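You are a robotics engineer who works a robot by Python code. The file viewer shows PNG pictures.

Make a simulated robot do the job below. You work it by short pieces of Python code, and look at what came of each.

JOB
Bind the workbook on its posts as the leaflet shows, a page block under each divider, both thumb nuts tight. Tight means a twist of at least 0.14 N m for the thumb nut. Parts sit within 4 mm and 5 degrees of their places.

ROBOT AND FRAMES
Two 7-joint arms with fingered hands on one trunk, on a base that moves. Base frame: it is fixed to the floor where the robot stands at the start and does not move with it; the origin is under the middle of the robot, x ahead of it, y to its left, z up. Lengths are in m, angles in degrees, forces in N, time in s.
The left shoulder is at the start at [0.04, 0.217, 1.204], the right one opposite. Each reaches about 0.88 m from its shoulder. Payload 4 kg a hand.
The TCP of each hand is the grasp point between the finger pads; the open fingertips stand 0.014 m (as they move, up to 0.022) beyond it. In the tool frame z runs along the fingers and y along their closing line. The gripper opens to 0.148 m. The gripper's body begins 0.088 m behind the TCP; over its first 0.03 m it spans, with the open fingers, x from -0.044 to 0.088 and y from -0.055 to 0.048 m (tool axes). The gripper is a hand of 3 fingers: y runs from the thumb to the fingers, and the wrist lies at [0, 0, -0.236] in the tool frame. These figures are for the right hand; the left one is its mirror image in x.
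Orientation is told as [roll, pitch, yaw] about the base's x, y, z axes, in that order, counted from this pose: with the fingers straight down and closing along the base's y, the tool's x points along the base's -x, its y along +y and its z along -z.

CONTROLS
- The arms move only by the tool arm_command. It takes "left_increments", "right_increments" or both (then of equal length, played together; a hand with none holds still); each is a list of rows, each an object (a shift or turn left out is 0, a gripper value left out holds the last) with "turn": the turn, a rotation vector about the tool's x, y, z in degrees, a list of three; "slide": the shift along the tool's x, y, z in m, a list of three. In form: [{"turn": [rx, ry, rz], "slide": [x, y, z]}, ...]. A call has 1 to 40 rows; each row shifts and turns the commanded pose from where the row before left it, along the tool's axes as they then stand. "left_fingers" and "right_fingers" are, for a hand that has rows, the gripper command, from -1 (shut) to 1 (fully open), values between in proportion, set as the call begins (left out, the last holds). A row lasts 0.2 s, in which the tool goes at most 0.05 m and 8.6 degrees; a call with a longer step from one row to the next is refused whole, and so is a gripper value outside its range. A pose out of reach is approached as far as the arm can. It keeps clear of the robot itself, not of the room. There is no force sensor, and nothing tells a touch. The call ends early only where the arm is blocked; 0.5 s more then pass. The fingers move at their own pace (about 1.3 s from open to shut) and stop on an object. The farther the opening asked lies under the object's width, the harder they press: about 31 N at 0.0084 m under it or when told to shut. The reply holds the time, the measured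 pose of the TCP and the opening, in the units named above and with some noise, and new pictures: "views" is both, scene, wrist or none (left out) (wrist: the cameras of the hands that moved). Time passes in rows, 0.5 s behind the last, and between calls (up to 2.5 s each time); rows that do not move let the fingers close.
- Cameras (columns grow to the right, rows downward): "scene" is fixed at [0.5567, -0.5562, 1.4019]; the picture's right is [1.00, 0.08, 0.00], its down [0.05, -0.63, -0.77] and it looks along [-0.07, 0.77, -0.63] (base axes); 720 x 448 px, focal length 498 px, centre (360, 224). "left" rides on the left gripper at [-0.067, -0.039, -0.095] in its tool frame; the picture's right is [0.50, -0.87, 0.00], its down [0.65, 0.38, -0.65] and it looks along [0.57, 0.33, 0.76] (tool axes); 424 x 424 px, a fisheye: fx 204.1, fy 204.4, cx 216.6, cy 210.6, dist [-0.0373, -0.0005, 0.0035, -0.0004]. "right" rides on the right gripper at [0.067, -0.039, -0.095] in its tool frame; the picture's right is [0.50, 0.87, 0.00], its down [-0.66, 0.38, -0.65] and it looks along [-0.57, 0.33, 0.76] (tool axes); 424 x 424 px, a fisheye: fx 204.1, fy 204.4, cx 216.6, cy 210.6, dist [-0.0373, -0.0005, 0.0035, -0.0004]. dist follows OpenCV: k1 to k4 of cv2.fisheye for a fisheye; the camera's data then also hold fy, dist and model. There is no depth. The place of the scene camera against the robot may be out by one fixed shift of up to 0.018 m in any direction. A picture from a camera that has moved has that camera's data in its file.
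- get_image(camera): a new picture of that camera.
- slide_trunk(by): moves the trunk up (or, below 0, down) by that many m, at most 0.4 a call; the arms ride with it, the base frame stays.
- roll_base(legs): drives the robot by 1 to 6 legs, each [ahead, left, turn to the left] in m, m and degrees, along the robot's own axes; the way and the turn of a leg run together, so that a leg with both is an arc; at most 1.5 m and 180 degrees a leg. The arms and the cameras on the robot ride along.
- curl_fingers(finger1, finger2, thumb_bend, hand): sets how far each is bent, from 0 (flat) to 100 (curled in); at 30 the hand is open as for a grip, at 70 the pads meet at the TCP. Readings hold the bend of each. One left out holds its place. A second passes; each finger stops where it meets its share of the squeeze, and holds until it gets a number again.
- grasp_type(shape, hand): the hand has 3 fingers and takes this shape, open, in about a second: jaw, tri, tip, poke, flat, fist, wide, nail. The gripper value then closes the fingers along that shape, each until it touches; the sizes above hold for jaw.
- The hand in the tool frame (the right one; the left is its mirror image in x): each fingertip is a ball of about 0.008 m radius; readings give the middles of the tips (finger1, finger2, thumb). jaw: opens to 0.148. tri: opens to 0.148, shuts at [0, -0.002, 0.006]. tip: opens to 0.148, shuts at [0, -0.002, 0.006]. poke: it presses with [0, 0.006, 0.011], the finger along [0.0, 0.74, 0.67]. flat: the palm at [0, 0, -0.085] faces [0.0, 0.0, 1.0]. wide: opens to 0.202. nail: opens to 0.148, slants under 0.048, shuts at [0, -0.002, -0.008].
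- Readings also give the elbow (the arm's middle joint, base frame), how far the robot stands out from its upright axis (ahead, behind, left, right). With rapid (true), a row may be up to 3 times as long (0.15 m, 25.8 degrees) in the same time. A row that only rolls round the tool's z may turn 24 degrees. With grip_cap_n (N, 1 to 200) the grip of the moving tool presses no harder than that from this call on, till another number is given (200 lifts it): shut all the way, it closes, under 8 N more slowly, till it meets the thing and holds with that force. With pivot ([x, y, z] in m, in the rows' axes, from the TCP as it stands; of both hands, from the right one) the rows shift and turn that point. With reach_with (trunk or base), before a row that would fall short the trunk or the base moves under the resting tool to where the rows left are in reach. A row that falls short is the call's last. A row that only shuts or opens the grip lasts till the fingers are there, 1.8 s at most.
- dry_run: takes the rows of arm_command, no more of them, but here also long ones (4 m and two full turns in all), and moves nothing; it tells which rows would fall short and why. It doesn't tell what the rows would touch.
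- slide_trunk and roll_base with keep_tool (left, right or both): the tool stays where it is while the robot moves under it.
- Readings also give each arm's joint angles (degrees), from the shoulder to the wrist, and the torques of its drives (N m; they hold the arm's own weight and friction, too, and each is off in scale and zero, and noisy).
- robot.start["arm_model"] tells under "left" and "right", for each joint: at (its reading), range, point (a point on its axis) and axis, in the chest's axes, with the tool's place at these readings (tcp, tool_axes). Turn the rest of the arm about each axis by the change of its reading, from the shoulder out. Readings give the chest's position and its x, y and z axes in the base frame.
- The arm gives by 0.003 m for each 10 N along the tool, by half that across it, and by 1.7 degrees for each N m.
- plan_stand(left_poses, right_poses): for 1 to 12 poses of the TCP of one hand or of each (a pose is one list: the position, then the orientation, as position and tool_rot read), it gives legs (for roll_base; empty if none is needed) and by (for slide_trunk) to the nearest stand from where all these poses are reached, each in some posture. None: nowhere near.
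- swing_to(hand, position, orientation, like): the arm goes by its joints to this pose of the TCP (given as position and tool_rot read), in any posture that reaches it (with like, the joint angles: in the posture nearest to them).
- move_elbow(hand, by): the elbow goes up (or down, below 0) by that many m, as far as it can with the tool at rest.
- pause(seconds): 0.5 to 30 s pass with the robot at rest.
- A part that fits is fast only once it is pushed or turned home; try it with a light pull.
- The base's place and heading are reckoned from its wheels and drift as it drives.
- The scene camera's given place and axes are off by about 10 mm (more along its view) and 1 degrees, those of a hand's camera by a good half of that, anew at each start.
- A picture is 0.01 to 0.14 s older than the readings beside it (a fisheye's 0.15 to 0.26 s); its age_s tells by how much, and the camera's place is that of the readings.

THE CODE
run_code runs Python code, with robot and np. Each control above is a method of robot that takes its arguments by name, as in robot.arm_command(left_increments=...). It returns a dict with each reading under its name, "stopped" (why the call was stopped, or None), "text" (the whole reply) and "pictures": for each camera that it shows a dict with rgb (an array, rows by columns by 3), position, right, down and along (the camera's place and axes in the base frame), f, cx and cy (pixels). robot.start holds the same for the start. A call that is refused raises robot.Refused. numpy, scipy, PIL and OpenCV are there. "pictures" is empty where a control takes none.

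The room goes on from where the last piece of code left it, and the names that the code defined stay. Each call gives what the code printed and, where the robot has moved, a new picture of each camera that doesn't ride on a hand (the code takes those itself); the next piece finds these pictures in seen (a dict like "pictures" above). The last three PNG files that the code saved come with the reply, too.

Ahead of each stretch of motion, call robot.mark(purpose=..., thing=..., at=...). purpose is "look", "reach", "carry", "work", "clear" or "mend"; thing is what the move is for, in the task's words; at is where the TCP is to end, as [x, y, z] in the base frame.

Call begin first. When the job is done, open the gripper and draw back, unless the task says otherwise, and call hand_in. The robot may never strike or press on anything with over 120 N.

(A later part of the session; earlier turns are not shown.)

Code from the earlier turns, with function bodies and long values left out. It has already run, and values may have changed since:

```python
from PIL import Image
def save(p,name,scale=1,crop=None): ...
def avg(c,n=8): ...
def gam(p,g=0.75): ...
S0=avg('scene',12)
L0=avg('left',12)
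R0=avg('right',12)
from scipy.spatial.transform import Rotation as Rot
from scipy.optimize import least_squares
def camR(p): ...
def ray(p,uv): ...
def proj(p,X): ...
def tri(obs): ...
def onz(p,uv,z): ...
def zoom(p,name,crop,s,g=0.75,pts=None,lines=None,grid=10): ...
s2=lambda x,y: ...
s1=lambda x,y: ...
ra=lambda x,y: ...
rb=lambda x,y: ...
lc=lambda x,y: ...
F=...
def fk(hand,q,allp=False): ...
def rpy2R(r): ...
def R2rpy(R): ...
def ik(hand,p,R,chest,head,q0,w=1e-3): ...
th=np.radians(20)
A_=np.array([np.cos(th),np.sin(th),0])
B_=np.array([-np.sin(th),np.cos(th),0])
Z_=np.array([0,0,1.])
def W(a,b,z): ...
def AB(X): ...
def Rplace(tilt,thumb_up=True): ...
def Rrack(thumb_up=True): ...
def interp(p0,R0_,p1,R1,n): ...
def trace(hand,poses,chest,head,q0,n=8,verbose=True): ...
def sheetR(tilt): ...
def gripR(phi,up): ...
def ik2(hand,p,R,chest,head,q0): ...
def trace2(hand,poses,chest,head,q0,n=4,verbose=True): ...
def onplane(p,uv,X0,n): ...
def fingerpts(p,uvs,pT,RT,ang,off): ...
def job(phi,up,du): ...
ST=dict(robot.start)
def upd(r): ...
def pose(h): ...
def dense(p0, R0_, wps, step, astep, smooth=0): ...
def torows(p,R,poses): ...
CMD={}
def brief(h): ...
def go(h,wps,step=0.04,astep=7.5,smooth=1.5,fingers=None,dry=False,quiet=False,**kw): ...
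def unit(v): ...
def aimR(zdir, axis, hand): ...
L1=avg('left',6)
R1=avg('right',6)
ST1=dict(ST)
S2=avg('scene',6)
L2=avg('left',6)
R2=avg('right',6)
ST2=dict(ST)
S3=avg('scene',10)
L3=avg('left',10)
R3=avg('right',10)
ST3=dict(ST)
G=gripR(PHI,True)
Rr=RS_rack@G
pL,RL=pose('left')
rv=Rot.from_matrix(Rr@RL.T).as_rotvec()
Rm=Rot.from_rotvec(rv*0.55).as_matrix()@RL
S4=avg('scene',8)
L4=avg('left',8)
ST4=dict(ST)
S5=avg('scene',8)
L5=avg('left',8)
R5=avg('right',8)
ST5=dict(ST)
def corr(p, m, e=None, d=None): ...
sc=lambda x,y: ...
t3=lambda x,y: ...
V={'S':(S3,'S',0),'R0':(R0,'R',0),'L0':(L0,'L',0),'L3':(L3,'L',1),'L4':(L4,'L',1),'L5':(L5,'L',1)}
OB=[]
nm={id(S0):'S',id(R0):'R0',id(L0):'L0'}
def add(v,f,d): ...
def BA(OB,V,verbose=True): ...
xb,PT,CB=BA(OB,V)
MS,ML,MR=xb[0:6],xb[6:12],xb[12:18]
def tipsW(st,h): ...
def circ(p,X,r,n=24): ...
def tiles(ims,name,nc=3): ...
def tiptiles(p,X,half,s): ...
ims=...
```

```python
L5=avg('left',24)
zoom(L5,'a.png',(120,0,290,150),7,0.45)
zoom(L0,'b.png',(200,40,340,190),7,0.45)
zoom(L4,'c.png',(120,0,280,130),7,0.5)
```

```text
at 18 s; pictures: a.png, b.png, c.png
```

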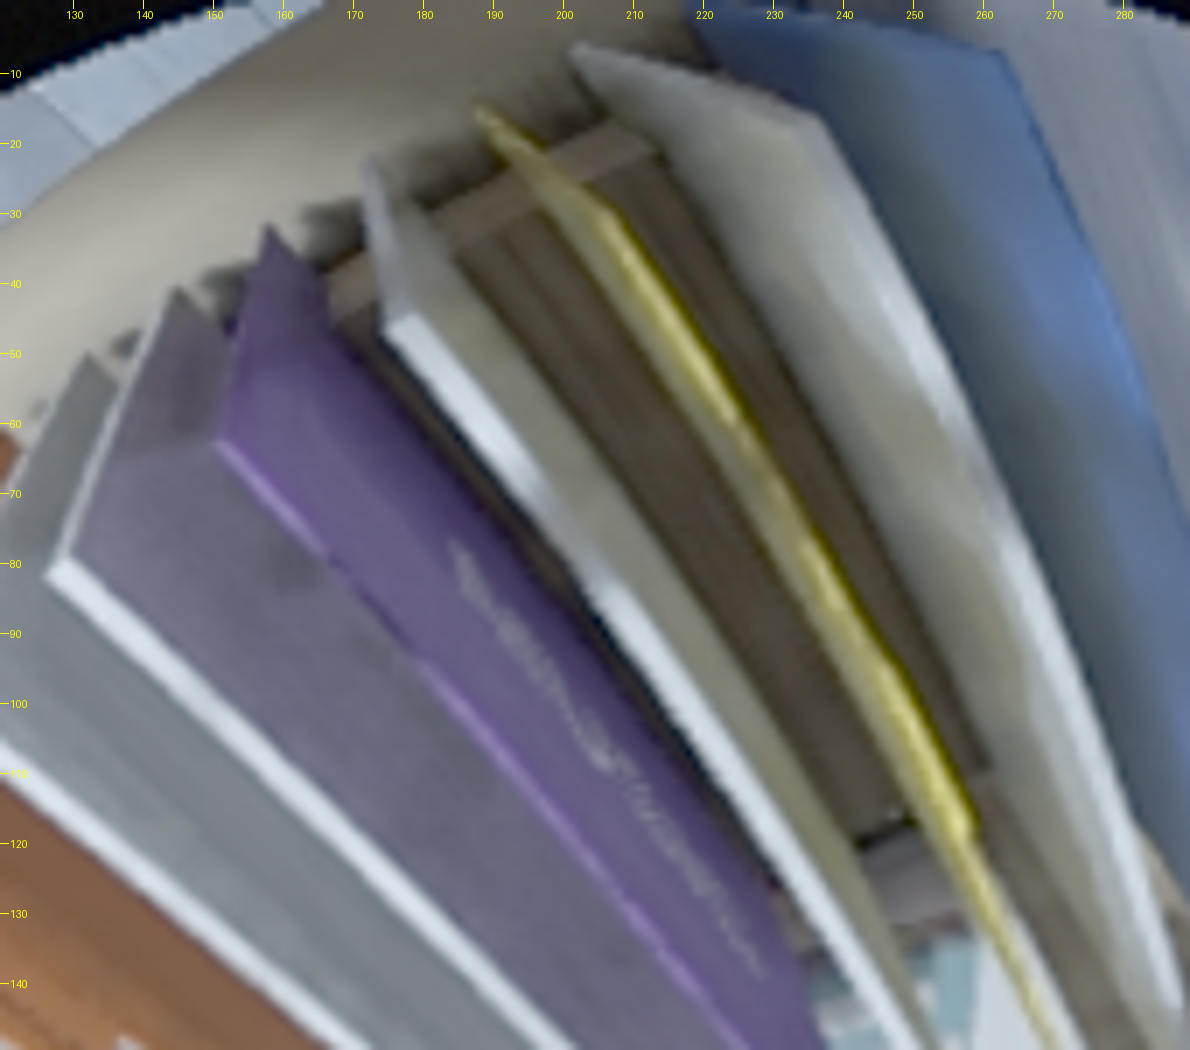

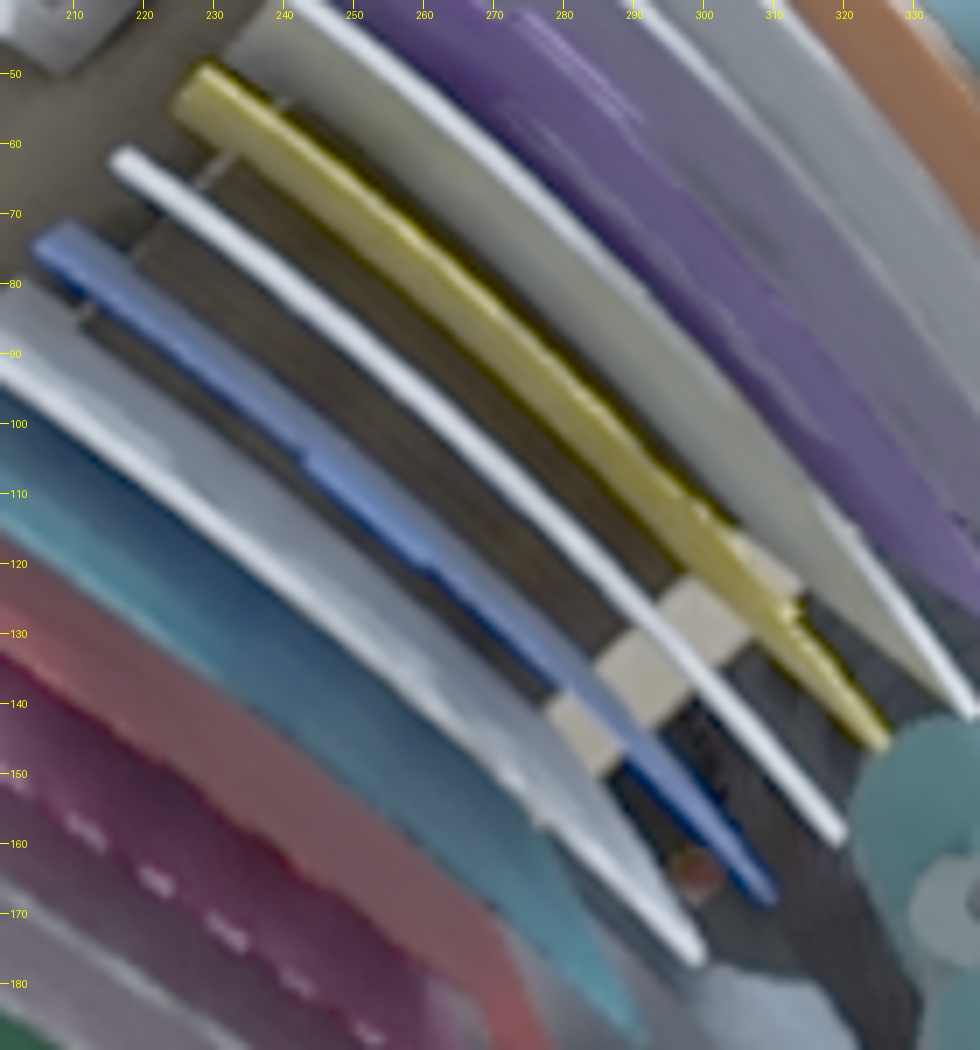

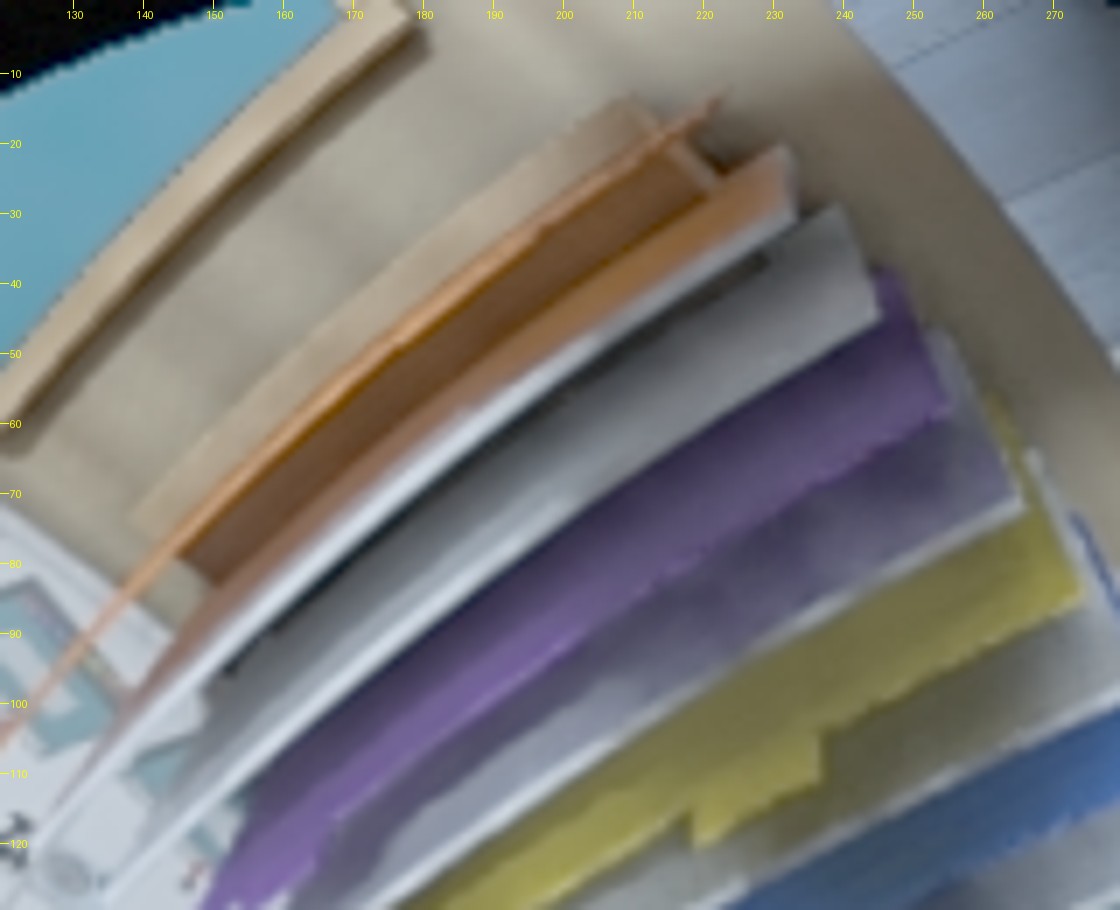

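```python
from scipy.ndimage import map_coordinates, gaussian_filter
def samp(img,uv):
    uv=np.asarray(uv); return np.stack([map_coordinates(img[...,c],[uv[...,1],uv[...,0]],order=1,mode='nearest') for c in range(3)],-1)
def tipsil(p,X,zdir,rng=(0.6,1.65),amax=95):
    img=np.asarray(p['rgb'],float); d=unit(X-p['position']); e1=unit(zdir-d*(zdir@d)); e2=np.cross(d,e1); out=[]
    for t in np.radians(np.linspace(-amax,amax,15)):
        rr=np.linspace(rng[0],rng[1],60)*.008; uv=proj(p,X+np.outer(rr,np.cos(t)*e1+np.sin(t)*e2)); c=samp(img,uv)
        c0=c[:5].mean(0); c1=c[-5:].mean(0); tl=lambda c:(c[1]+c[2]-2*c[0])/(c.sum()+10)
        if tl(c0)<0.2 or tl(c1)>0.16: continue
        w=np.array([-2,1,1.]); s=c@w; s0=c0@w; s1=c1@w
        if abs(s0-s1)<15: continue
        f=(s-s1)/(s0-s1); k=np.where(f>0.5)[0][-1]
        if k>=58: continue
        a=(f[k]-.5)/(f[k]-f[k+1]); out.append(uv[k]*(1-a)+uv[k+1]*a)
    return out
SIL=[]; ims=[]
for cam,p,st,h,ep in [('L',L3,ST3,'left',1),('L',L4,ST4,'left',1),('L',L0,robot.start,'left',0),('R',R2,ST2,'right',0),('R',R3,ST3,'right',1),('S',S0,robot.start,'left',0),('S',S4,ST4,'left',1),('S',S5,ST5,'left',1),('S',S0,robot.start,'right',0),('S',S2,ST2,'right',0)]:
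    pc=corr(p,{'L':ML,'R':MR,'S':MS}[cam]); RT=rpy2R(st[h+'_tool_rot']); X=tipsW(st,h)
    if cam!='S':  # use the picture's own reading so that the tool frame is consistent
        pT,RT=None,None
        sx=-1 if cam=='L' else 1
        Cc=np.array([[.5,.866*sx,0],[-.656*sx,.378,-.653],[-.566*sx,.327,.757]]).T
        RT=rpy2R(st[h+'_tool_rot'])
    for i,x in enumerate(X):
        u=proj(pc,x)
        if not(10<u[0]<p['rgb'].shape[1]-10 and 10<u[1]<p['rgb'].shape[0]-10): continue
        pts=tipsil(pc,x-RT[:,2]*0.001,RT[:,2])
        if len(pts)>=7:
            SIL.append((cam,p,ep,x,RT[:,2],np.array(pts))); half=30 if cam!='S' else 15
            ims.append(zoom(pc,None,(int(u[0])-half,int(u[1])-half,int(u[0])+half,int(u[1])+half),120//half,0.6,pts=pts))
tiles(ims,'a.png',5); print(len(SIL))
for st,p in [(ST3,L3),(ST4,L4),(ST5,L5),(robot.start,L0)]:
    RT=rpy2R(st['left_tool_rot']); print(RT.T@(p['position']-np.array(st['left_position'])),(RT.T@camR(p)).T.ravel())
```

```text
18
[-0.0679 -0.0381 -0.0935] [ 0.4999 -0.8661 -0.0019  0.6555  0.3797 -0.6527  0.566   0.3251  0.7576]
[-0.0685 -0.0381 -0.0938] [ 0.5005 -0.8657 -0.0002  0.6539  0.3783 -0.6552  0.5674  0.3279  0.7554]
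[-0.0668 -0.039  -0.0946] [ 0.5003 -0.8658  0.0008  0.6542  0.3773 -0.6555  0.5672  0.3285  0.7552]
[-0.0678 -0.0416 -0.094 ] [ 0.5012 -0.8653 -0.0001  0.6547  0.3794 -0.6538  0.5659  0.3276  0.7566]
at 18 s; pictures: a.png
```

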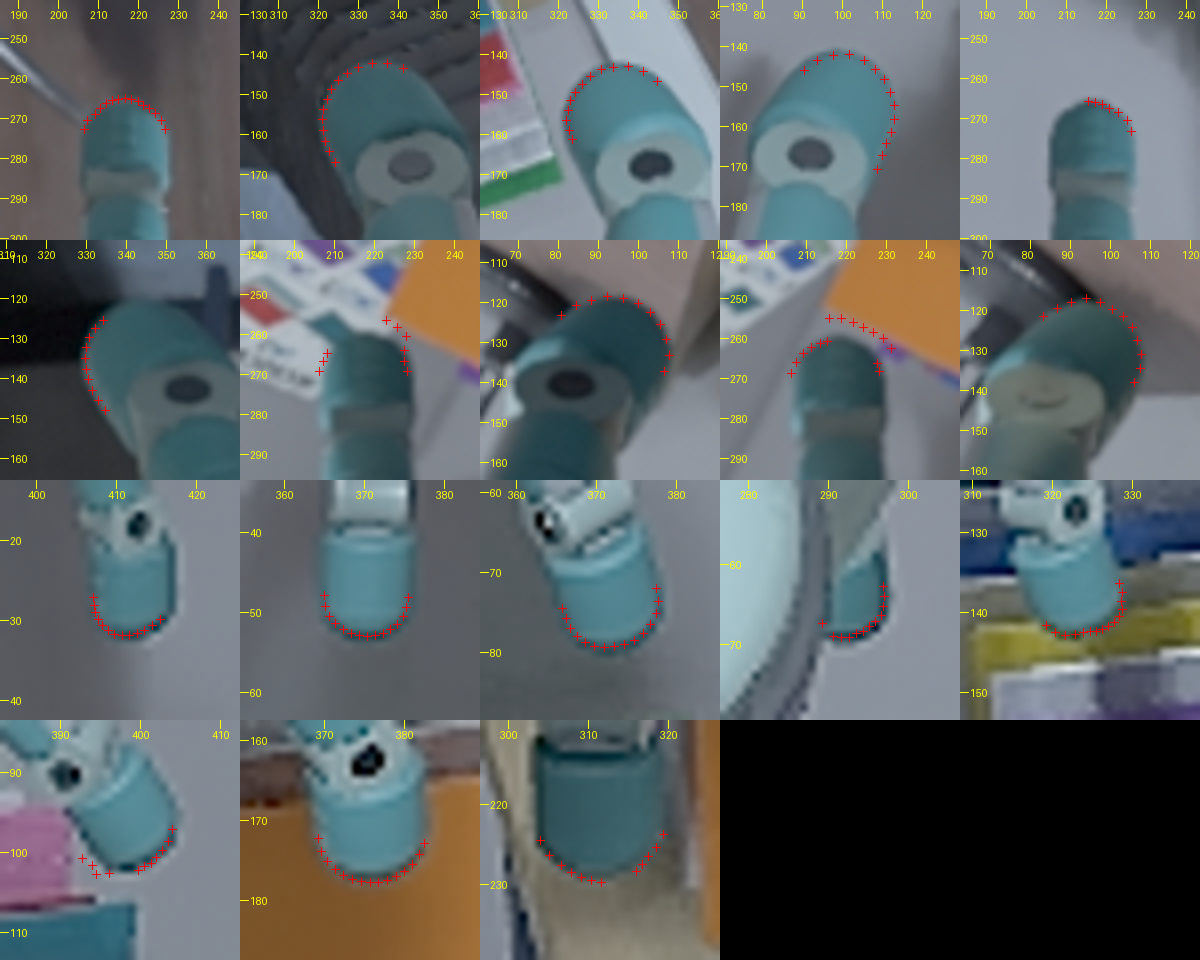

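```python
rs=[robot.get_image(camera='left') for _ in range(20)]
print(rs[0].keys()); print(rs[0]['text'])
print(np.array([r['pictures']['left']['position'] for r in rs]).std(0),np.array([r['pictures']['left']['along'] for r in rs]).std(0))
if 'left_position' in rs[0]:
    print(np.array([r['left_position'] for r in rs]).std(0),np.array([r['left_tool_rot'] for r in rs]).std(0),np.array([r['left_joint torques'] for r in rs]).std(0),[r['t'] for r in rs])
    Q=np.array([np.r_[rpy2R(r['left_tool_rot']).T@(r['pictures']['left']['position']-np.array(r['left_position'])),(rpy2R(r['left_tool_rot']).T@camR(r['pictures']['left'])).T.ravel()] for r in rs]); print(Q.mean(0),Q.std(0))
```

```text
dict_keys(['stopped', 'text', 'taken', 'pictures'])
taken
[0. 0. 0.] [0. 0. 0.]
at 18 s; pictures: none, as the robot has not moved
```

```python
for st in [ST3,ST4,ST5]: print(st['right_position'],st['right_tool_rot'],st['chest position'],st['right_joint angles'],st['robot x, y, heading'])
def cit(st,p,h):
    RT=rpy2R(st[h+'_tool_rot']); return np.r_[RT.T@(p['position']-np.array(st[h+'_position'])),(RT.T@camR(p)).T.ravel()]
for st,p in [(robot.start,R0),(ST1,R1),(ST2,R2),(ST3,R3),(ST5,R5)]: print(cit(st,p,'right'))
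for st,p in [(robot.start,L0),(ST1,L1),(ST2,L2),(ST3,L3),(ST4,L4),(ST5,L5)]: print(cit(st,p,'left'))
print(L5['position'],robot.get_image(camera='left')['pictures']['left']['position'],R5['position'],robot.get_image(camera='right')['pictures']['right']['position'])
```

```text
[0.5222, -0.3619, 0.8791] [-9.3, -44.7, 62.3] [0.0743, -0.2918, 1.3202] [19.5, 62.1, -66.5, 125.3, 16.6, -47.8, -32.1] [0.0708, -0.2899, 19.9]
[0.5217, -0.3595, 0.8794] [-9.4, -44.7, 62.5] [0.074, -0.291, 1.3197] [19.6, 62.1, -66.5, 125.5, 16.8, -48.0, -32.1] [0.0708, -0.2898, 19.9]
[0.5218, -0.3594, 0.8795] [-9.4, -44.7, 62.5] [0.0737, -0.2907, 1.3196] [19.7, 62.1, -66.5, 125.4, 16.8, -47.9, -32.2] [0.0708, -0.2898, 19.9]
[ 0.0668 -0.0351 -0.0958  0.5001  0.866  -0.0012 -0.6561  0.378  -0.6531 -0.5652  0.3274  0.7572]
[ 0.0666 -0.0377 -0.0952  0.5008  0.8656  0.0028 -0.6544  0.3807 -0.6534 -0.5666  0.3254  0.7571]
[ 0.0679 -0.037  -0.0947  0.4985  0.8669 -0.0011 -0.6576  0.3774 -0.6519 -0.5648  0.3258  0.7583]
[ 0.0657 -0.0383 -0.0941  0.5012  0.8654 -0.0018 -0.6554  0.3784 -0.6537 -0.5651  0.3287  0.7567]
[ 0.0673 -0.0389 -0.0949  0.4997  0.8662 -0.0002 -0.6556  0.3781 -0.6536 -0.5661  0.3268  0.7569]
[-0.0678 -0.0416 -0.094   0.5012 -0.8653 -0.0001  0.6547  0.3794 -0.6538  0.5659  0.3276  0.7566]
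[-0.0671 -0.0404 -0.0947  0.5003 -0.8658 -0.0014  0.655   0.3796 -0.6534  0.5662  0.326   0.7572]
[-0.0673 -0.0389 -0.0957  0.5008 -0.8656  0.0022  0.6552  0.3773 -0.6545  0.5657  0.3291  0.7562]
[-0.0679 -0.0381 -0.0935  0.4999 -0.8661 -0.0019  0.6555  0.3797 -0.6527  0.566   0.3251  0.7576]
[-0.0685 -0.0381 -0.0938  0.5005 -0.8657 -0.0002  0.6539  0.3783 -0.6552  0.5674  0.3279  0.7554]
[-0.0668 -0.039  -0.0946  0.5003 -0.8658  0.0008  0.6542  0.3773 -0.6555  0.5672  0.3285  0.7552]
[0.3635 0.2222 1.068 ] [0.3635 0.2222 1.068 ] [ 0.4875 -0.4748  0.9032] [ 0.4875 -0.4748  0.9032]
at 18 s; pictures: none, as the robot has not moved
```

```python
def nomC(h):
    sx=1 if h=='left' else -1; el=np.radians(40.85)
    al=np.array([sx*np.sin(el)*np.cos(np.pi/6),np.sin(el)*.5,np.cos(el)]); ri=np.array([.5,-sx*np.cos(np.pi/6),0])
    return np.array([-sx*.0671,-.0388,-.0948]),np.array([ri,np.cross(al,ri),al]).T
def orth(R): U,_,Vt=np.linalg.svd(R); return U@Vt
def toolof(p,h):
    c,Rc=nomC(h); RT=orth(camR(p))@Rc.T; return p['position']-RT@c,RT
def now(h): return toolof(robot.get_image(camera=h)['pictures'][h],h)
print(nomC('left'),now('left')[0],ST['left_position'])
TIP={h:np.array(robot.start[h+'_fingertips']) for h in['left','right']}
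SIL=[]
for cam,p,hp,h,ep in [('L',L3,L3,'left',1),('L',L4,L4,'left',1),('L',L0,L0,'left',0),('L',L5,L5,'left',1),('R',R2,R2,'right',0),('R',R3,R3,'right',1),('R',R1,R1,'right',0),('S',S0,L0,'left',0),('S',S4,L4,'left',1),('S',S5,L5,'left',1),('S',S0,R0,'right',0),('S',S2,R2,'right',0),('S',S5,R5,'right',1)]:
    pc=corr(p,{'L':ML,'R':MR,'S':MS}[cam]); pT,RT=toolof(hp,h); X=pT+TIP[h]@RT.T
    for i,x in enumerate(X):
        u=proj(pc,x)
        if not(10<u[0]<p['rgb'].shape[1]-10 and 10<u[1]<p['rgb'].shape[0]-10): continue
        xo=x+(camR(pc)@np.array([-.002,-.004,0]) if (cam=='S' and h=='right' and p is not S0) else 0)
        pts=tipsil(pc,xo-RT[:,2]*0.001,RT[:,2],rng=(0.55,1.8))
        if len(pts)>=5: SIL.append((cam,p,ep,x,RT[:,2],np.array(pts),np.array([camR(p).T@ray(p,u) for u in pts])))
print([(s[0],len(s[5])) for s in SIL])
def silres(M,e,rho,dl):
    out=[]
    for cam,p,ep,x,z,pts,dc in SIL:
        q=corr(p,M[cam]); 
        if cam=='S' and ep==0:
            Rz=Rot.from_rotvec([0,0,e[2]]).as_matrix(); x=Rz@x+[e[0],e[1],0]; z=Rz@z
        d=dc@camR(q).T; c=x-z*dl-q['position']
        P_=c-d*(d@c)[:,None]; Zp=z-d*(d@z)[:,None]; s=np.clip((P_*Zp).sum(1)/(Zp*Zp).sum(1),0,.02)
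        out.append((np.linalg.norm(P_-Zp*s[:,None],axis=1)-rho-(0.0004 if cam=='S' else 0))/(0.0012 if cam=='S' else 0.0006))
    return np.concatenate(out)
def BA2(OB,V,verbose=True,x0=None):
    from collections import Counter
    cnt=Counter(k for k,_,_ in OB); names=[k for k in cnt if cnt[k]>=2]; ob=[o for o in OB if o[0] in names]
    X0=np.array([PT[k] if k in PT else tri([(V[v][0],uv) for kk,v,uv in ob if kk==k])[0] for k in names])
    vs=list(V); nv=len(vs)
    sig=np.r_[[.01]*3,[.012]*3,[.004]*3,[.008]*3,[.004]*3,[.008]*3,.005,.005,.008,np.tile([.0005]*3+[.001]*3,nv),.002,.002]
    def cams(x):
        M={'S':x[0:6],'L':x[6:12],'R':x[12:18]}
        return {v:corr(V[v][0],M[V[v][1]],x[18:21] if V[v][2]==0 and V[v][1]!='S' else None,x[21+6*i:27+6*i]*(V[v][1]!='S')) for i,v in enumerate(vs)}
    n0=len(sig); idx={v:[i for i,o in enumerate(ob) if o[1]==v] for v in vs}; pi=np.array([names.index(o[0]) for o in ob]); UV=np.array([o[2] for o in ob])
    def res(x):
        C=cams(x); X=x[n0:].reshape(-1,3); r=np.zeros((len(ob),2))
        for v in vs:
            if idx[v]: r[idx[v]]=proj(C[v],X[pi[idx[v]]])-UV[idx[v]]
        return r
    cache={}
    def f(x):
        key=x[:21].tobytes()+x[n0-2:n0].tobytes()
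        if key not in cache: cache[key]=silres({'S':x[0:6],'L':x[6:12],'R':x[12:18]},x[18:21],.009+x[n0-2],.001+x[n0-1])
        r=np.r_[res(x).ravel()/0.35,cache[key]]; r=r/(1+(r/1.5)**2)**.4
        return np.r_[r,x[:n0]/sig]
    s=least_squares(f,np.r_[xb[:21],np.zeros(n0-21),X0.ravel()],x_scale=0.01,max_nfev=25)
    x=s.x; r=res(x); sd=np.sqrt(np.diag(np.linalg.inv(s.jac.T@s.jac)))
    print('rms',np.sqrt(np.median(r**2)),'S',x[:6],'L',x[6:12],'R',x[12:18],'e',x[18:21],'sdL',sd[6:12],'rho',x[n0-2:n0],sep='\n')
    for o,rr in zip(ob,r):
        if np.abs(rr).max()>1: print('out',o[0],o[1],rr.round(1))
    X=x[n0:].reshape(-1,3); PT_=dict(zip(names,X))
    if verbose:
        for i,k in enumerate(names): print(k,AB(PT_[k]),(sd[n0+3*i:n0+3*i+3]*1000).round(1))
    return x,PT_,cams(x)
OB=[o for o in OB if o[:2] not in[('3N','R0')]]
V['L5']=(L5,'L',1)
xb,PT,CB=BA2(OB,V); MS,ML,MR=xb[0:6],xb[6:12],xb[12:18]
```

```text
(array([-0.0671, -0.0388, -0.0948]), array([[ 0.5   ,  0.6551,  0.5665],
       [-0.866 ,  0.3782,  0.327 ],
       [ 0.    , -0.6541,  0.7564]])) [0.4713 0.2207 1.01  ] [0.471, 0.2206, 1.0099]
[('L', 6), ('L', 12), ('L', 15), ('L', 5), ('L', 13), ('L', 15), ('L', 6), ('L', 13), ('L', 10), ('R', 9), ('R', 11), ('R', 11), ('R', 15), ('R', 11), ('R', 10), ('R', 11), ('R', 15), ('S', 15), ('S', 15), ('S', 15), ('S', 5), ('S', 12), ('S', 15), ('S', 12), ('S', 7), ('S', 10), ('S', 15), ('S', 15), ('S', 15), ('S', 9)]
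rms
0.09591364363478422
S
[-0.0125  0.0143 -0.0139 -0.0006  0.0087 -0.0167]
L
[-0.0008 -0.0051 -0.0053 -0.0072  0.0034 -0.0046]
R
[-0.002   0.0054  0.0056  0.0009  0.0017 -0.0018]
e
[ 0.0001 -0.0016 -0.0026]
sdL
[0.0002 0.0005 0.0006 0.0013 0.0014 0.0009]
rho
[0.0007 0.0024]
out cNL R0 [-0.  1.]
out cFL R0 [-1.  1.]
out bNL S [-1.2  0.2]
out tabC R0 [-0. -1.]
out 1F L5 [0.4 1.4]
out 1BN L5 [-0.  -1.5]
out w2 L5 [-0.3  1.7]
out pLb L5 [1.2 0.3]
out lfTL L5 [ 1. -0.]
out lfTR L5 [0. 2.]
out 1F L4 [-0.2 -1.2]
out 8N L4 [-0.1 -2.1]
out 1F L3 [ 0.  -1.5]
out 2F L3 [-1.1 -0.8]
out 15F L3 [ 0.3 -1.6]
cNL [ 0.5008 -0.0929  0.784 ] [0.7 0.7 1.3]
cFL [ 0.6557 -0.0921  0.7849] [0.8 1.  1.4]
cFR [ 0.6572 -0.3057  0.785 ] [1.  1.  1.4]
cNR [ 0.5019 -0.3071  0.784 ] [0.8 0.8 1.3]
pLb [ 0.6399 -0.1587  0.7823] [0.8 0.8 1.2]
pRb [ 0.6395 -0.239   0.7841] [0.9 0.9 1.2]
pLt [ 0.6383 -0.1593  0.836 ] [0.9 1.  1.4]
pRt [ 0.6393 -0.2381  0.836 ] [0.8 0.8 1.1]
bhL [ 0.4459 -0.1613  0.7785] [0.6 0.6 1.1]
bhR [ 0.4468 -0.2404  0.7788] [0.7 0.7 1.1]
bNL [ 0.4346 -0.1023  0.7786] [0.7 0.6 1.1]
bFL [ 0.4564 -0.1016  0.7785] [0.6 0.7 1.2]
bFR [ 0.4583 -0.2989  0.7791] [0.8 0.8 1.1]
bNR [ 0.4371 -0.2994  0.7811] [0.7 0.8 1.1]
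w1 [ 0.4817 -0.3574  0.7681] [0.8 0.9 1.2]
w2 [ 0.5174 -0.3626  0.776 ] [0.8 0.9 1.3]
wbFL [ 0.5398 -0.3475  0.766 ] [0.8 0.9 1.3]
wbNL [ 0.4425 -0.3481  0.7648] [0.8 0.9 1.3]
tabC [ 0.416  -0.4094  0.7623] [0.8 1.  1.3]
1N [ 0.4484 -0.0152  0.9172] [0.5 0.5 0.9]
1F [ 0.6525 -0.0135  0.9185] [0.8 0.6 1. ]
1BN [ 0.4481 -0.0139  0.7696] [0.7 0.7 1.2]
1t1 [ 0.4778 -0.0143  0.934 ] [0.5 0.5 0.9]
1t2 [ 0.5061 -0.0141  0.9339] [0.5 0.5 0.9]
2N [0.4478 0.0064 0.918 ] [0.4 0.5 0.9]
2F [0.6547 0.0096 0.9181] [0.6 0.7 1. ]
3N [0.4478 0.0289 0.9184] [0.5 0.5 0.9]
3F [0.6543 0.0322 0.9178] [0.6 0.7 1.1]
4N [0.4477 0.0512 0.9181] [0.5 0.5 1. ]
4F [0.6539 0.0543 0.9174] [0.5 0.5 1.1]
5N [0.4472 0.0729 0.9187] [0.4 0.5 1. ]
5F [0.6541 0.0762 0.9182] [0.5 0.6 1.1]
6N [0.4475 0.0974 0.9172] [0.6 1.1 1.5]
6F [0.6536 0.0986 0.918 ] [0.5 0.6 1.1]
7F [0.6538 0.1209 0.9172] [0.5 0.5 1. ]
8N [0.4455 0.1388 0.9186] [0.6 0.7 1.1]
8F [0.6533 0.1435 0.9172] [0.5 0.6 1. ]
9F [0.6533 0.1665 0.9174] [0.5 0.7 1.2]
10F [0.6555 0.1885 0.9244] [0.6 0.7 1.3]
12t2 [0.6516 0.233  0.9334] [0.8 1.5 1.2]
14F [0.6513 0.276  0.9182] [0.9 1.9 1.4]
15N [0.4438 0.2925 0.9186] [0.8 1.6 1.7]
15F [0.6497 0.2974 0.918 ] [0.7 1.1 1.1]
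15t1 [0.5337 0.2995 0.9326] [0.8 4.8 2.9]
15t2 [0.5589 0.2913 0.9361] [0.9 5.4 3.1]
tabL [0.412  0.3291 0.7576] [1.4 3.2 3. ]
lfTL [0.8301 0.111  1.0254] [1.  1.2 1. ]
lfTR [ 0.8332 -0.3059  1.0282] [1.  1.2 1.3]
lfBR [ 0.687  -0.3065  0.7673] [1.  0.9 1.4]
11F [0.6526 0.2103 0.9171] [0.6 0.7 1.2]
nut2 [0.7603 0.2014 0.7771] [1.8 2.5 7.1]
at 18 s; pictures: none, as the robot has not moved
```

```python
RY=Rot.from_euler('z',0.75,degrees=True).as_matrix()
RS_rack=RY@np.array([A_,Z_,np.cross(A_,Z_)]).T; Rr=RS_rack@G
def slot(k): return W(0.5505,0.0307,0.9185)+RY@B_*0.0223*(k-3)   # middle of the top edge
def grasp_p(k,du=-0.01,depth=0.008): return slot(k)+RY@A_*du-Z_*depth-RY@B_*0.0035
def rebase(h): CMD[h]=now(h)
def err(h):
    p,R=now(h); print('settled err mm',(AB(p-CMD[h][0])*1000).round(1),'deg',np.degrees(AB(Rot.from_matrix(R@CMD[h][1].T).as_rotvec())).round(2))
rebase('left')
go('left',[(grasp_p(3)+Z_*0.032,Rr)],step=0.014,smooth=2,fingers=-0.79)
print(ST['left_fingertips'],ST['left_bend'])
```

```text
t 19.8 left ab [0.5417 0.027  0.9413] gap 0.0182 q [35.8, -10.3, 34.5, 97.5, 28.9, -124.5, -81.8] elbow [ 0.24 -0.13  1.04] chest z 1.3196 stopped None | err mm [ 1.1 -0.1 -1.2] deg [-0.09 -0.2  -0.49]
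[[-0.0143, 0.008, 0.006], [0.0145, 0.0079, 0.0061], [0.0003, -0.0176, 0.0059]] [66.0, 66.0, 64.0]
at 20 s; pictures: scene
```

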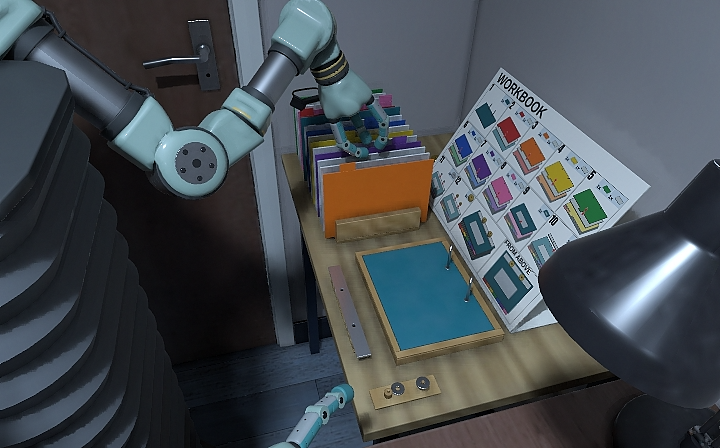

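```python
err('left')
L6=avg('left',8); S6=avg('scene',8)
def seg(p,a,b,n=20): return proj(p,np.linspace(a,b,n))
pc=corr(L6,ML); pT,RT=toolof(L6,'left'); X=pT+np.array(ST['left_fingertips'])@RT.T
ls=[seg(pc,slot(k)-RY@A_*.103,slot(k)+RY@A_*.103) for k in range(1,9)]
zoom(pc,'a.png',(0,0,424,424),3,0.6,lines=ls+[circ(pc,x,.008) for x in X],grid=20)
ps=corr(S6,MS)
zoom(ps,'b.png',(300,70,440,200),8,0.7,lines=[circ(ps,x,.008) for x in X])
zoom(pc,'c.png',(150,150,290,290),8,0.6)
```

```text
settled err mm [ 0.5  0.3 -1.3] deg [ 0.   -0.14 -0.29]
at 20 s; pictures: a.png, b.png, c.png
```

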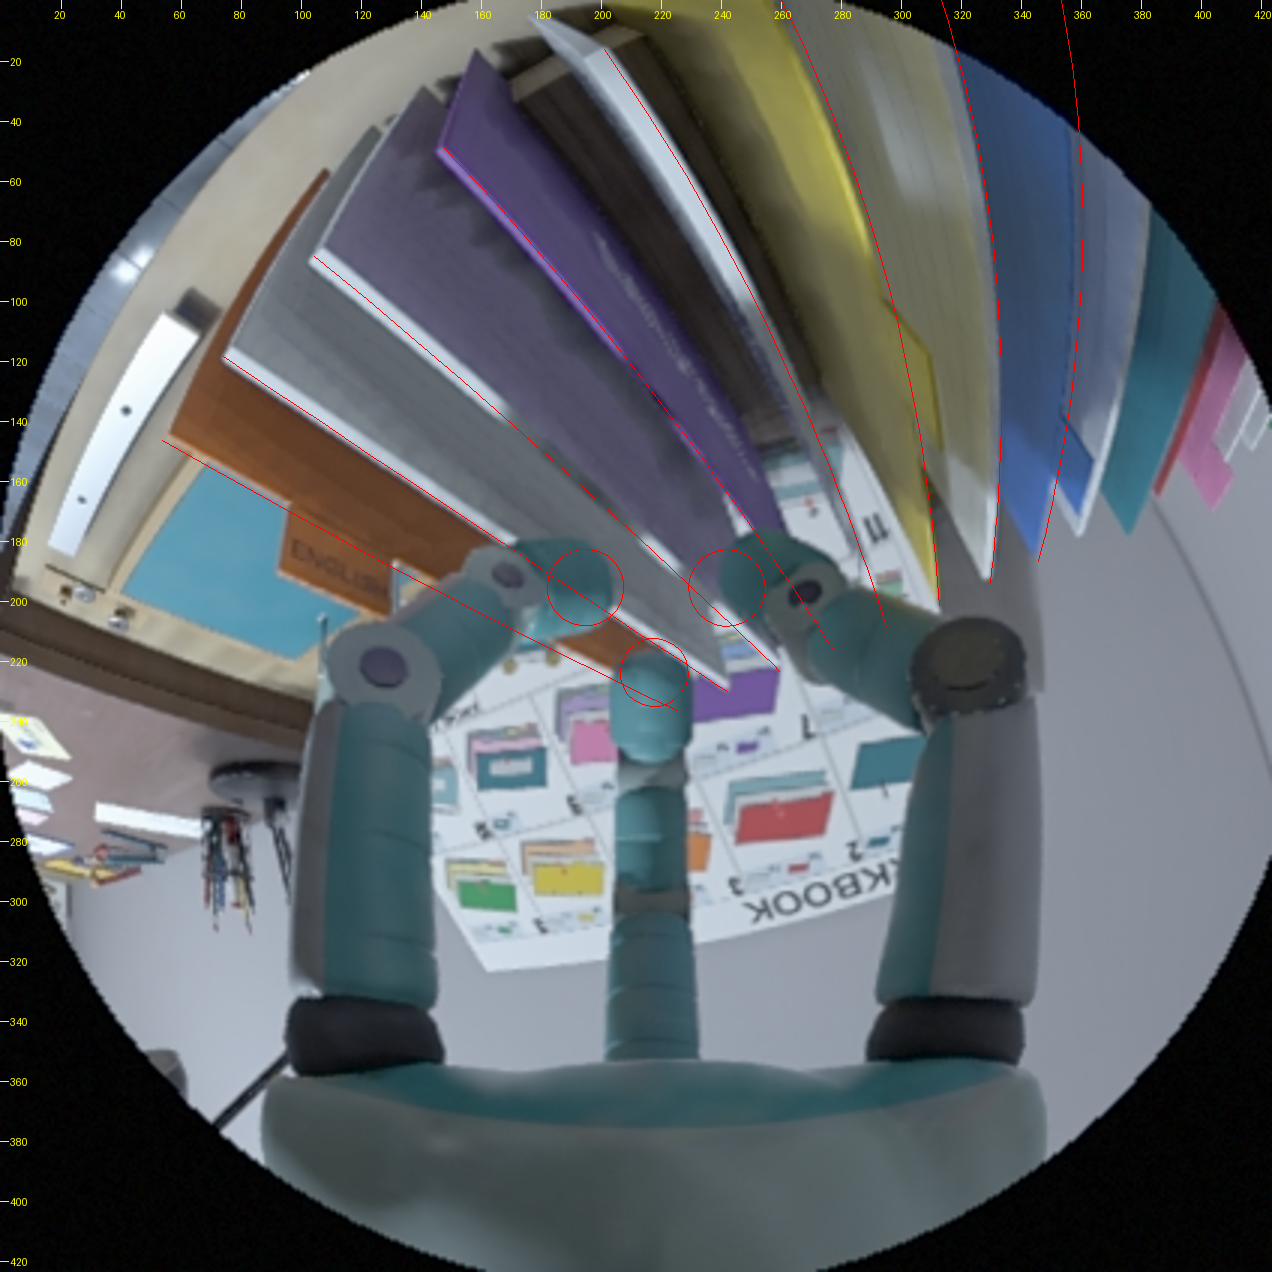

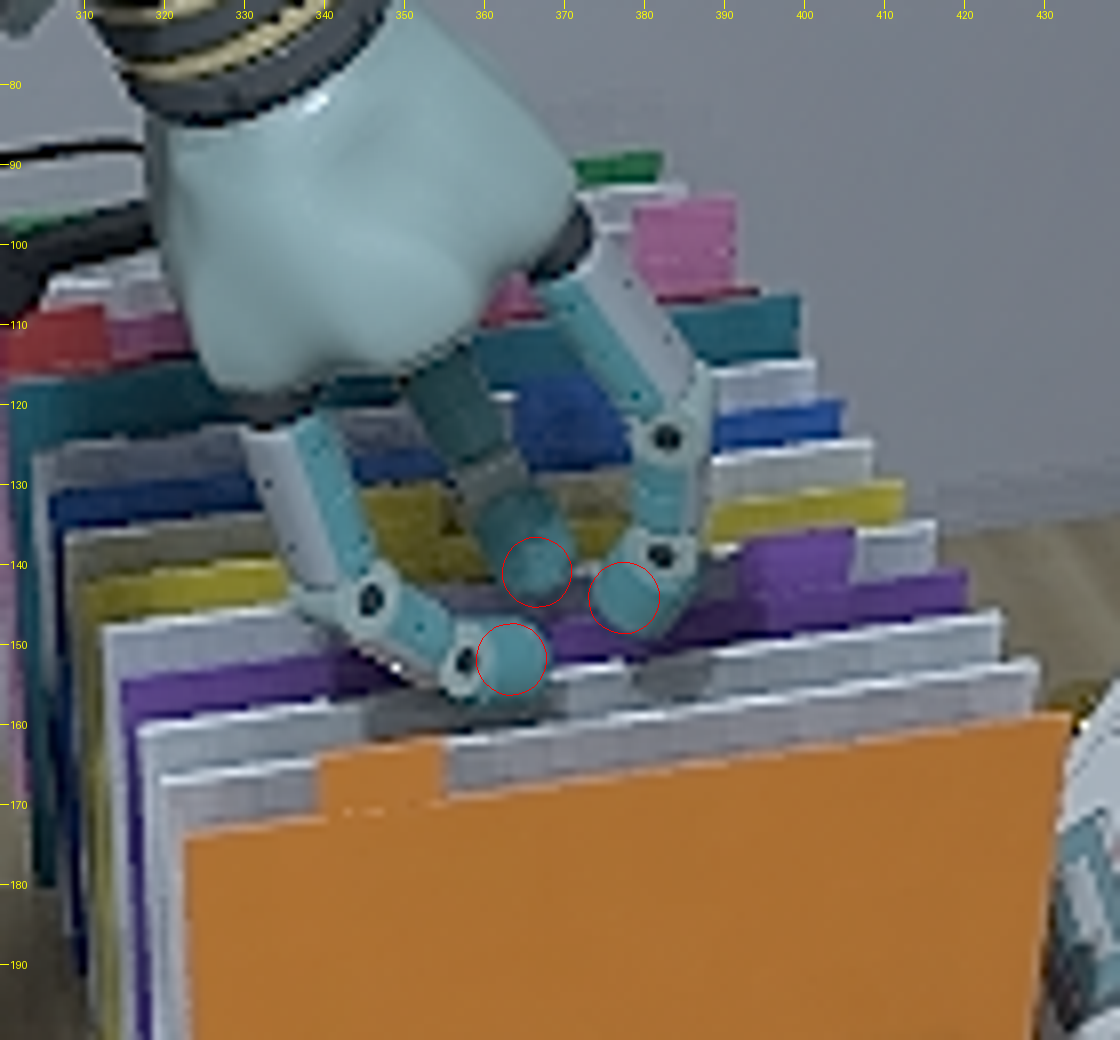

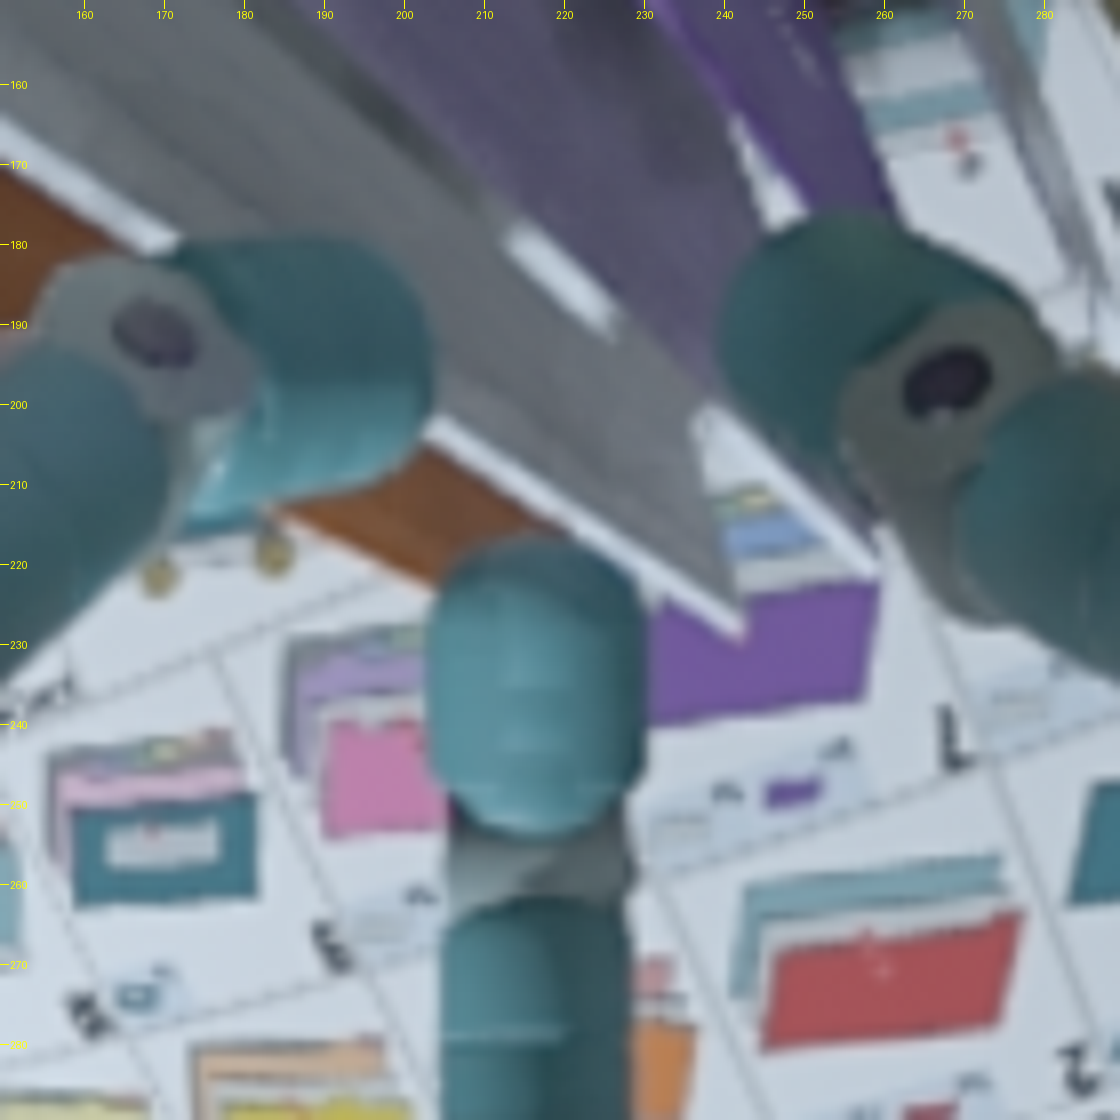

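```python
V['L6']=(L6,'L',1)
add('L6',t3,{'1N':(170,433),'2N':(223,357),'3N':(311,260),'4N':(438,151),'5N':(596,54),'1BN':(328,169),'1t1':(279,572),'1t2':(391,617),'6F':(940,613),'7F':(989,584),'8F':(1033,553),'9F':(1081,536),'10F':(1130,535),'11F':(1157,498),'bhL':(126,410),'bhR':(82,499),'bNL':(165,311),'bFL':(199,335),'bFR':(74,557),'bNR':(47,549),'lfTR':(488,972),'w1':(84,595),'w2':(122,617),'cNR':(121,602),'cFR':(299,660)})
add('L6',lambda x,y:np.array([150+x/8-.5,150+y/8-.5]),{'2F':(742,635),'3F':(875,573)})
def BA3(OB,V,wsil=1.0,verbose=True):
    from collections import Counter
    cnt=Counter(k for k,_,_ in OB)
    sp=dict(ra=.5505,rb=.0307,rz=.9185,ryaw=.013,pitch=.0223,Ws=.207,Hs=.148,tab=.016,Wc=.213,Hc=.155,ca=.578,cb=-.199,cz=.785,cyaw=0.005,pa=.061,pb=.0398,pz=.052,ba=.446,bb=-.2,bz=.779,byaw=.01,bl=.197,bw=.0215)
    sk=list(sp); s0=np.array([sp[k] for k in sk])
    def model(s):
        g=dict(zip(sk,s)); o={}
        def fr(a,b,z,y): 
            R=Rot.from_rotvec([0,0,y+th]).as_matrix(); c=W(a,b,z); return lambda x,y_,z_:c+R@np.array([x,y_,z_])
        f=fr(g['ra'],g['rb'],g['rz'],g['ryaw'])
        for k in range(1,16):
            w=(g['Wc'] if k==10 else g['Ws'])/2; dz=g['Hc']-g['Hs'] if k==10 else 0; y=(k-3)*g['pitch']
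            o[f'{k}N']=f(-w,y,dz); o[f'{k}F']=f(w,y,dz); o[f'{k}BN']=f(-w,y,-g['Hs'])
        f=fr(g['ca'],g['cb'],g['cz'],g['cyaw']); h=g['Hc']/2; w=g['Wc']/2
        o.update(cNL=f(-h,w,0),cFL=f(h,w,0),cFR=f(h,-w,0),cNR=f(-h,-w,0),pLb=f(g['pa'],g['pb'],0),pRb=f(g['pa'],-g['pb'],0),pLt=f(g['pa'],g['pb'],g['pz']),pRt=f(g['pa'],-g['pb'],g['pz']))
        f=fr(g['ba'],g['bb'],g['bz'],g['byaw']); h=g['bw']/2; w=g['bl']/2
        o.update(bNL=f(-h,w,0),bFL=f(h,w,0),bFR=f(h,-w,0),bNR=f(-h,-w,0),bhL=f(0,g['pb'],0),bhR=f(0,-g['pb'],0))
        return o
    mk=model(s0); free=[k for k in cnt if cnt[k]>=2 and k not in mk]; ob=[o for o in OB if o[0] in free or o[0] in mk]
    X0=np.array([PT[k] if k in PT else tri([(V[v][0],uv) for kk,v,uv in ob if kk==k])[0] for k in free])
    vs=list(V); nv=len(vs)
    sig=np.r_[[.01]*3,[.012]*3,[.004]*3,[.008]*3,[.004]*3,[.008]*3,.005,.005,.008,np.tile([.0005]*3+[.0015]*3,nv),.002,.002]
    def cams(x):
        M={'S':x[0:6],'L':x[6:12],'R':x[12:18]}
        return {v:corr(V[v][0],M[V[v][1]],x[18:21] if V[v][2]==0 and V[v][1]!='S' else None,x[21+6*i:27+6*i]*(V[v][1]!='S')) for i,v in enumerate(vs)}
    n0=len(sig); n1=n0+len(sk); idx={v:[i for i,o in enumerate(ob) if o[1]==v] for v in vs}; UV=np.array([o[2] for o in ob])
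    def pts(x):
        o=model(x[n0:n1]); o.update(zip(free,x[n1:].reshape(-1,3))); return o
    def res(x):
        C=cams(x); o=pts(x); X=np.array([o[k[0]] for k in ob]); r=np.zeros((len(ob),2))
        for v in vs:
            if idx[v]: r[idx[v]]=proj(C[v],X[idx[v]])-UV[idx[v]]
        return r
    cache={}
    def f(x):
        key=x[:21].tobytes()+x[n0-2:n0].tobytes()
        if key not in cache:
            r=silres({'S':x[0:6],'L':x[6:12],'R':x[12:18]},x[18:21],.009+x[n0-2],.001+x[n0-1]); cache[key]=wsil*r/(1+(r/2)**2)**.4
        r=res(x).ravel()/0.6; r=r/(1+(r/2)**2)**.25
        return np.r_[r,cache[key],x[:n0]/sig]
    s=least_squares(f,np.r_[xb[:21],np.zeros(n0-21),s0,X0.ravel()],x_scale=0.01,max_nfev=15)
    x=s.x; r=res(x); sd=np.sqrt(np.diag(np.linalg.inv(s.jac.T@s.jac)))
    print('rms',np.sqrt(np.mean(r**2)),'S',x[:6],'L',x[6:12],'R',x[12:18],'e',x[18:21],'sdL',sd[6:12],'rho',x[n0-2:n0])
    g=dict(zip(sk,x[n0:n1])); print({k:round(float(v),4) for k,v in g.items()})
    if verbose:
        for o,rr in zip(ob,r):
            if np.abs(rr).max()>1.4: print('out',o[0],o[1],rr.round(1))
        print({v:(x[21+6*i:27+6*i]*1000).round(1) for i,v in enumerate(vs)})
    return x,pts(x),cams(x),g
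o1=BA3(OB,V,0.0); o2=BA3(OB,V,0.25,False)
```

```text
Traceback (most recent call last):
  File "code26", line 54, in <module>
    o1=BA3(OB,V,0.0); o2=BA3(OB,V,0.25,False)
  File "code26", line 46, in BA3
    x=s.x; r=res(x); sd=np.sqrt(np.diag(np.linalg.inv(s.jac.T@s.jac)))
                                        ~~~~~~~~~~~~~^^^^^^^^^^^^^^^
numpy.linalg.LinAlgError: Singular matrix
at 20 s; pictures: none, as the robot has not moved
```

```python
_inv=np.linalg.inv
def withpinv(f,*a,**k):
    np.linalg.inv=np.linalg.pinv
    try: return f(*a,**k)
    finally: np.linalg.inv=_inv
o1=withpinv(BA3,OB,V,0.0); o2=withpinv(BA3,OB,V,0.25,False)
```

```text
rms 0.5192583994306412 S [-0.0121  0.0163 -0.017   0.002   0.0069 -0.0132] L [ 0.0004 -0.0045 -0.0085 -0.0113 -0.0014 -0.0021] R [-0.0016  0.0034  0.0044 -0.002  -0.0018  0.0019] e [-0.0004 -0.0007 -0.0037] sdL [0.0007 0.0022 0.0018 0.0018 0.0035 0.0025] rho [ 0. -0.]
{'ra': 0.5501, 'rb': 0.0304, 'rz': 0.9188, 'ryaw': 0.0095, 'pitch': 0.0224, 'Ws': 0.2077, 'Hs': 0.1477, 'tab': -1256.1311, 'Wc': 0.2142, 'Hc': 0.1553, 'ca': 0.5775, 'cb': -0.2002, 'cz': 0.7845, 'cyaw': 0.0068, 'pa': 0.0601, 'pb': 0.0397, 'pz': 0.0521, 'ba': 0.445, 'bb': -0.2008, 'bz': 0.7794, 'byaw': 0.0082, 'bl': 0.1982, 'bw': 0.0212}
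out 1F L3 [-1.1 -2.1]
out 1N L6 [-1.   1.8]
out 1BN L6 [-1.5 -0.5]
out 6F L6 [-0.9 -4. ]
out 7F L6 [-0.4 -1.7]
out 8F L6 [0.9 1.4]
out bNR L6 [ 0.2 -1.5]
out cNR L6 [-0.2 -3.1]
out cFR L6 [-1.5  0.5]
{'S': array([ 0., -0.,  0., -0., -0.,  0.]), 'R0': array([ 0.1,  0. , -0. ,  0. , -0.1, -0.1]), 'L0': array([-0.1, -0. , -0.2, -0.1, -0. , -0.3]), 'L3': array([ 0.1,  0.2, -0.2,  0.2,  0.1, -0.7]), 'L4': array([-0. , -0.2,  0.2,  0.6,  0.1,  0.1]), 'L5': array([-0.4,  0.3, -0.1, -0.5, -0.5,  3.9]), 'L6': array([ 0.3, -0.1,  0.3, -0.1,  0.6, -3. ])}
code26:46: RuntimeWarning: invalid value encountered in sqrt
  x=s.x; r=res(x); sd=np.sqrt(np.diag(np.linalg.inv(s.jac.T@s.jac)))
rms 0.520781410300466 S [-0.0099  0.0169 -0.0142  0.0011  0.0056 -0.0152] L [-0.0002 -0.0061 -0.0063 -0.0102  0.0004 -0.0037] R [-0.0018  0.0043  0.0068  0.0002 -0.0001 -0.0005] e [-0.0002 -0.0012 -0.0032] sdL [0.0005 0.0011 0.001  0.0016 0.0023 0.0017] rho [0.0008 0.0014]
{'ra': 0.5509, 'rb': 0.0304, 'rz': 0.9167, 'ryaw': 0.0122, 'pitch': 0.0223, 'Ws': 0.2072, 'Hs': 0.1476, 'tab': -41288.3987, 'Wc': 0.2138, 'Hc': 0.155, 'ca': 0.5788, 'cb': -0.1999, 'cz': 0.7827, 'cyaw': 0.0099, 'pa': 0.06, 'pb': 0.0396, 'pz': 0.0521, 'ba': 0.4465, 'bb': -0.2008, 'bz': 0.7776, 'byaw': 0.0109, 'bl': 0.198, 'bw': 0.0211}
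at 20 s; pictures: none, as the robot has not moved
```

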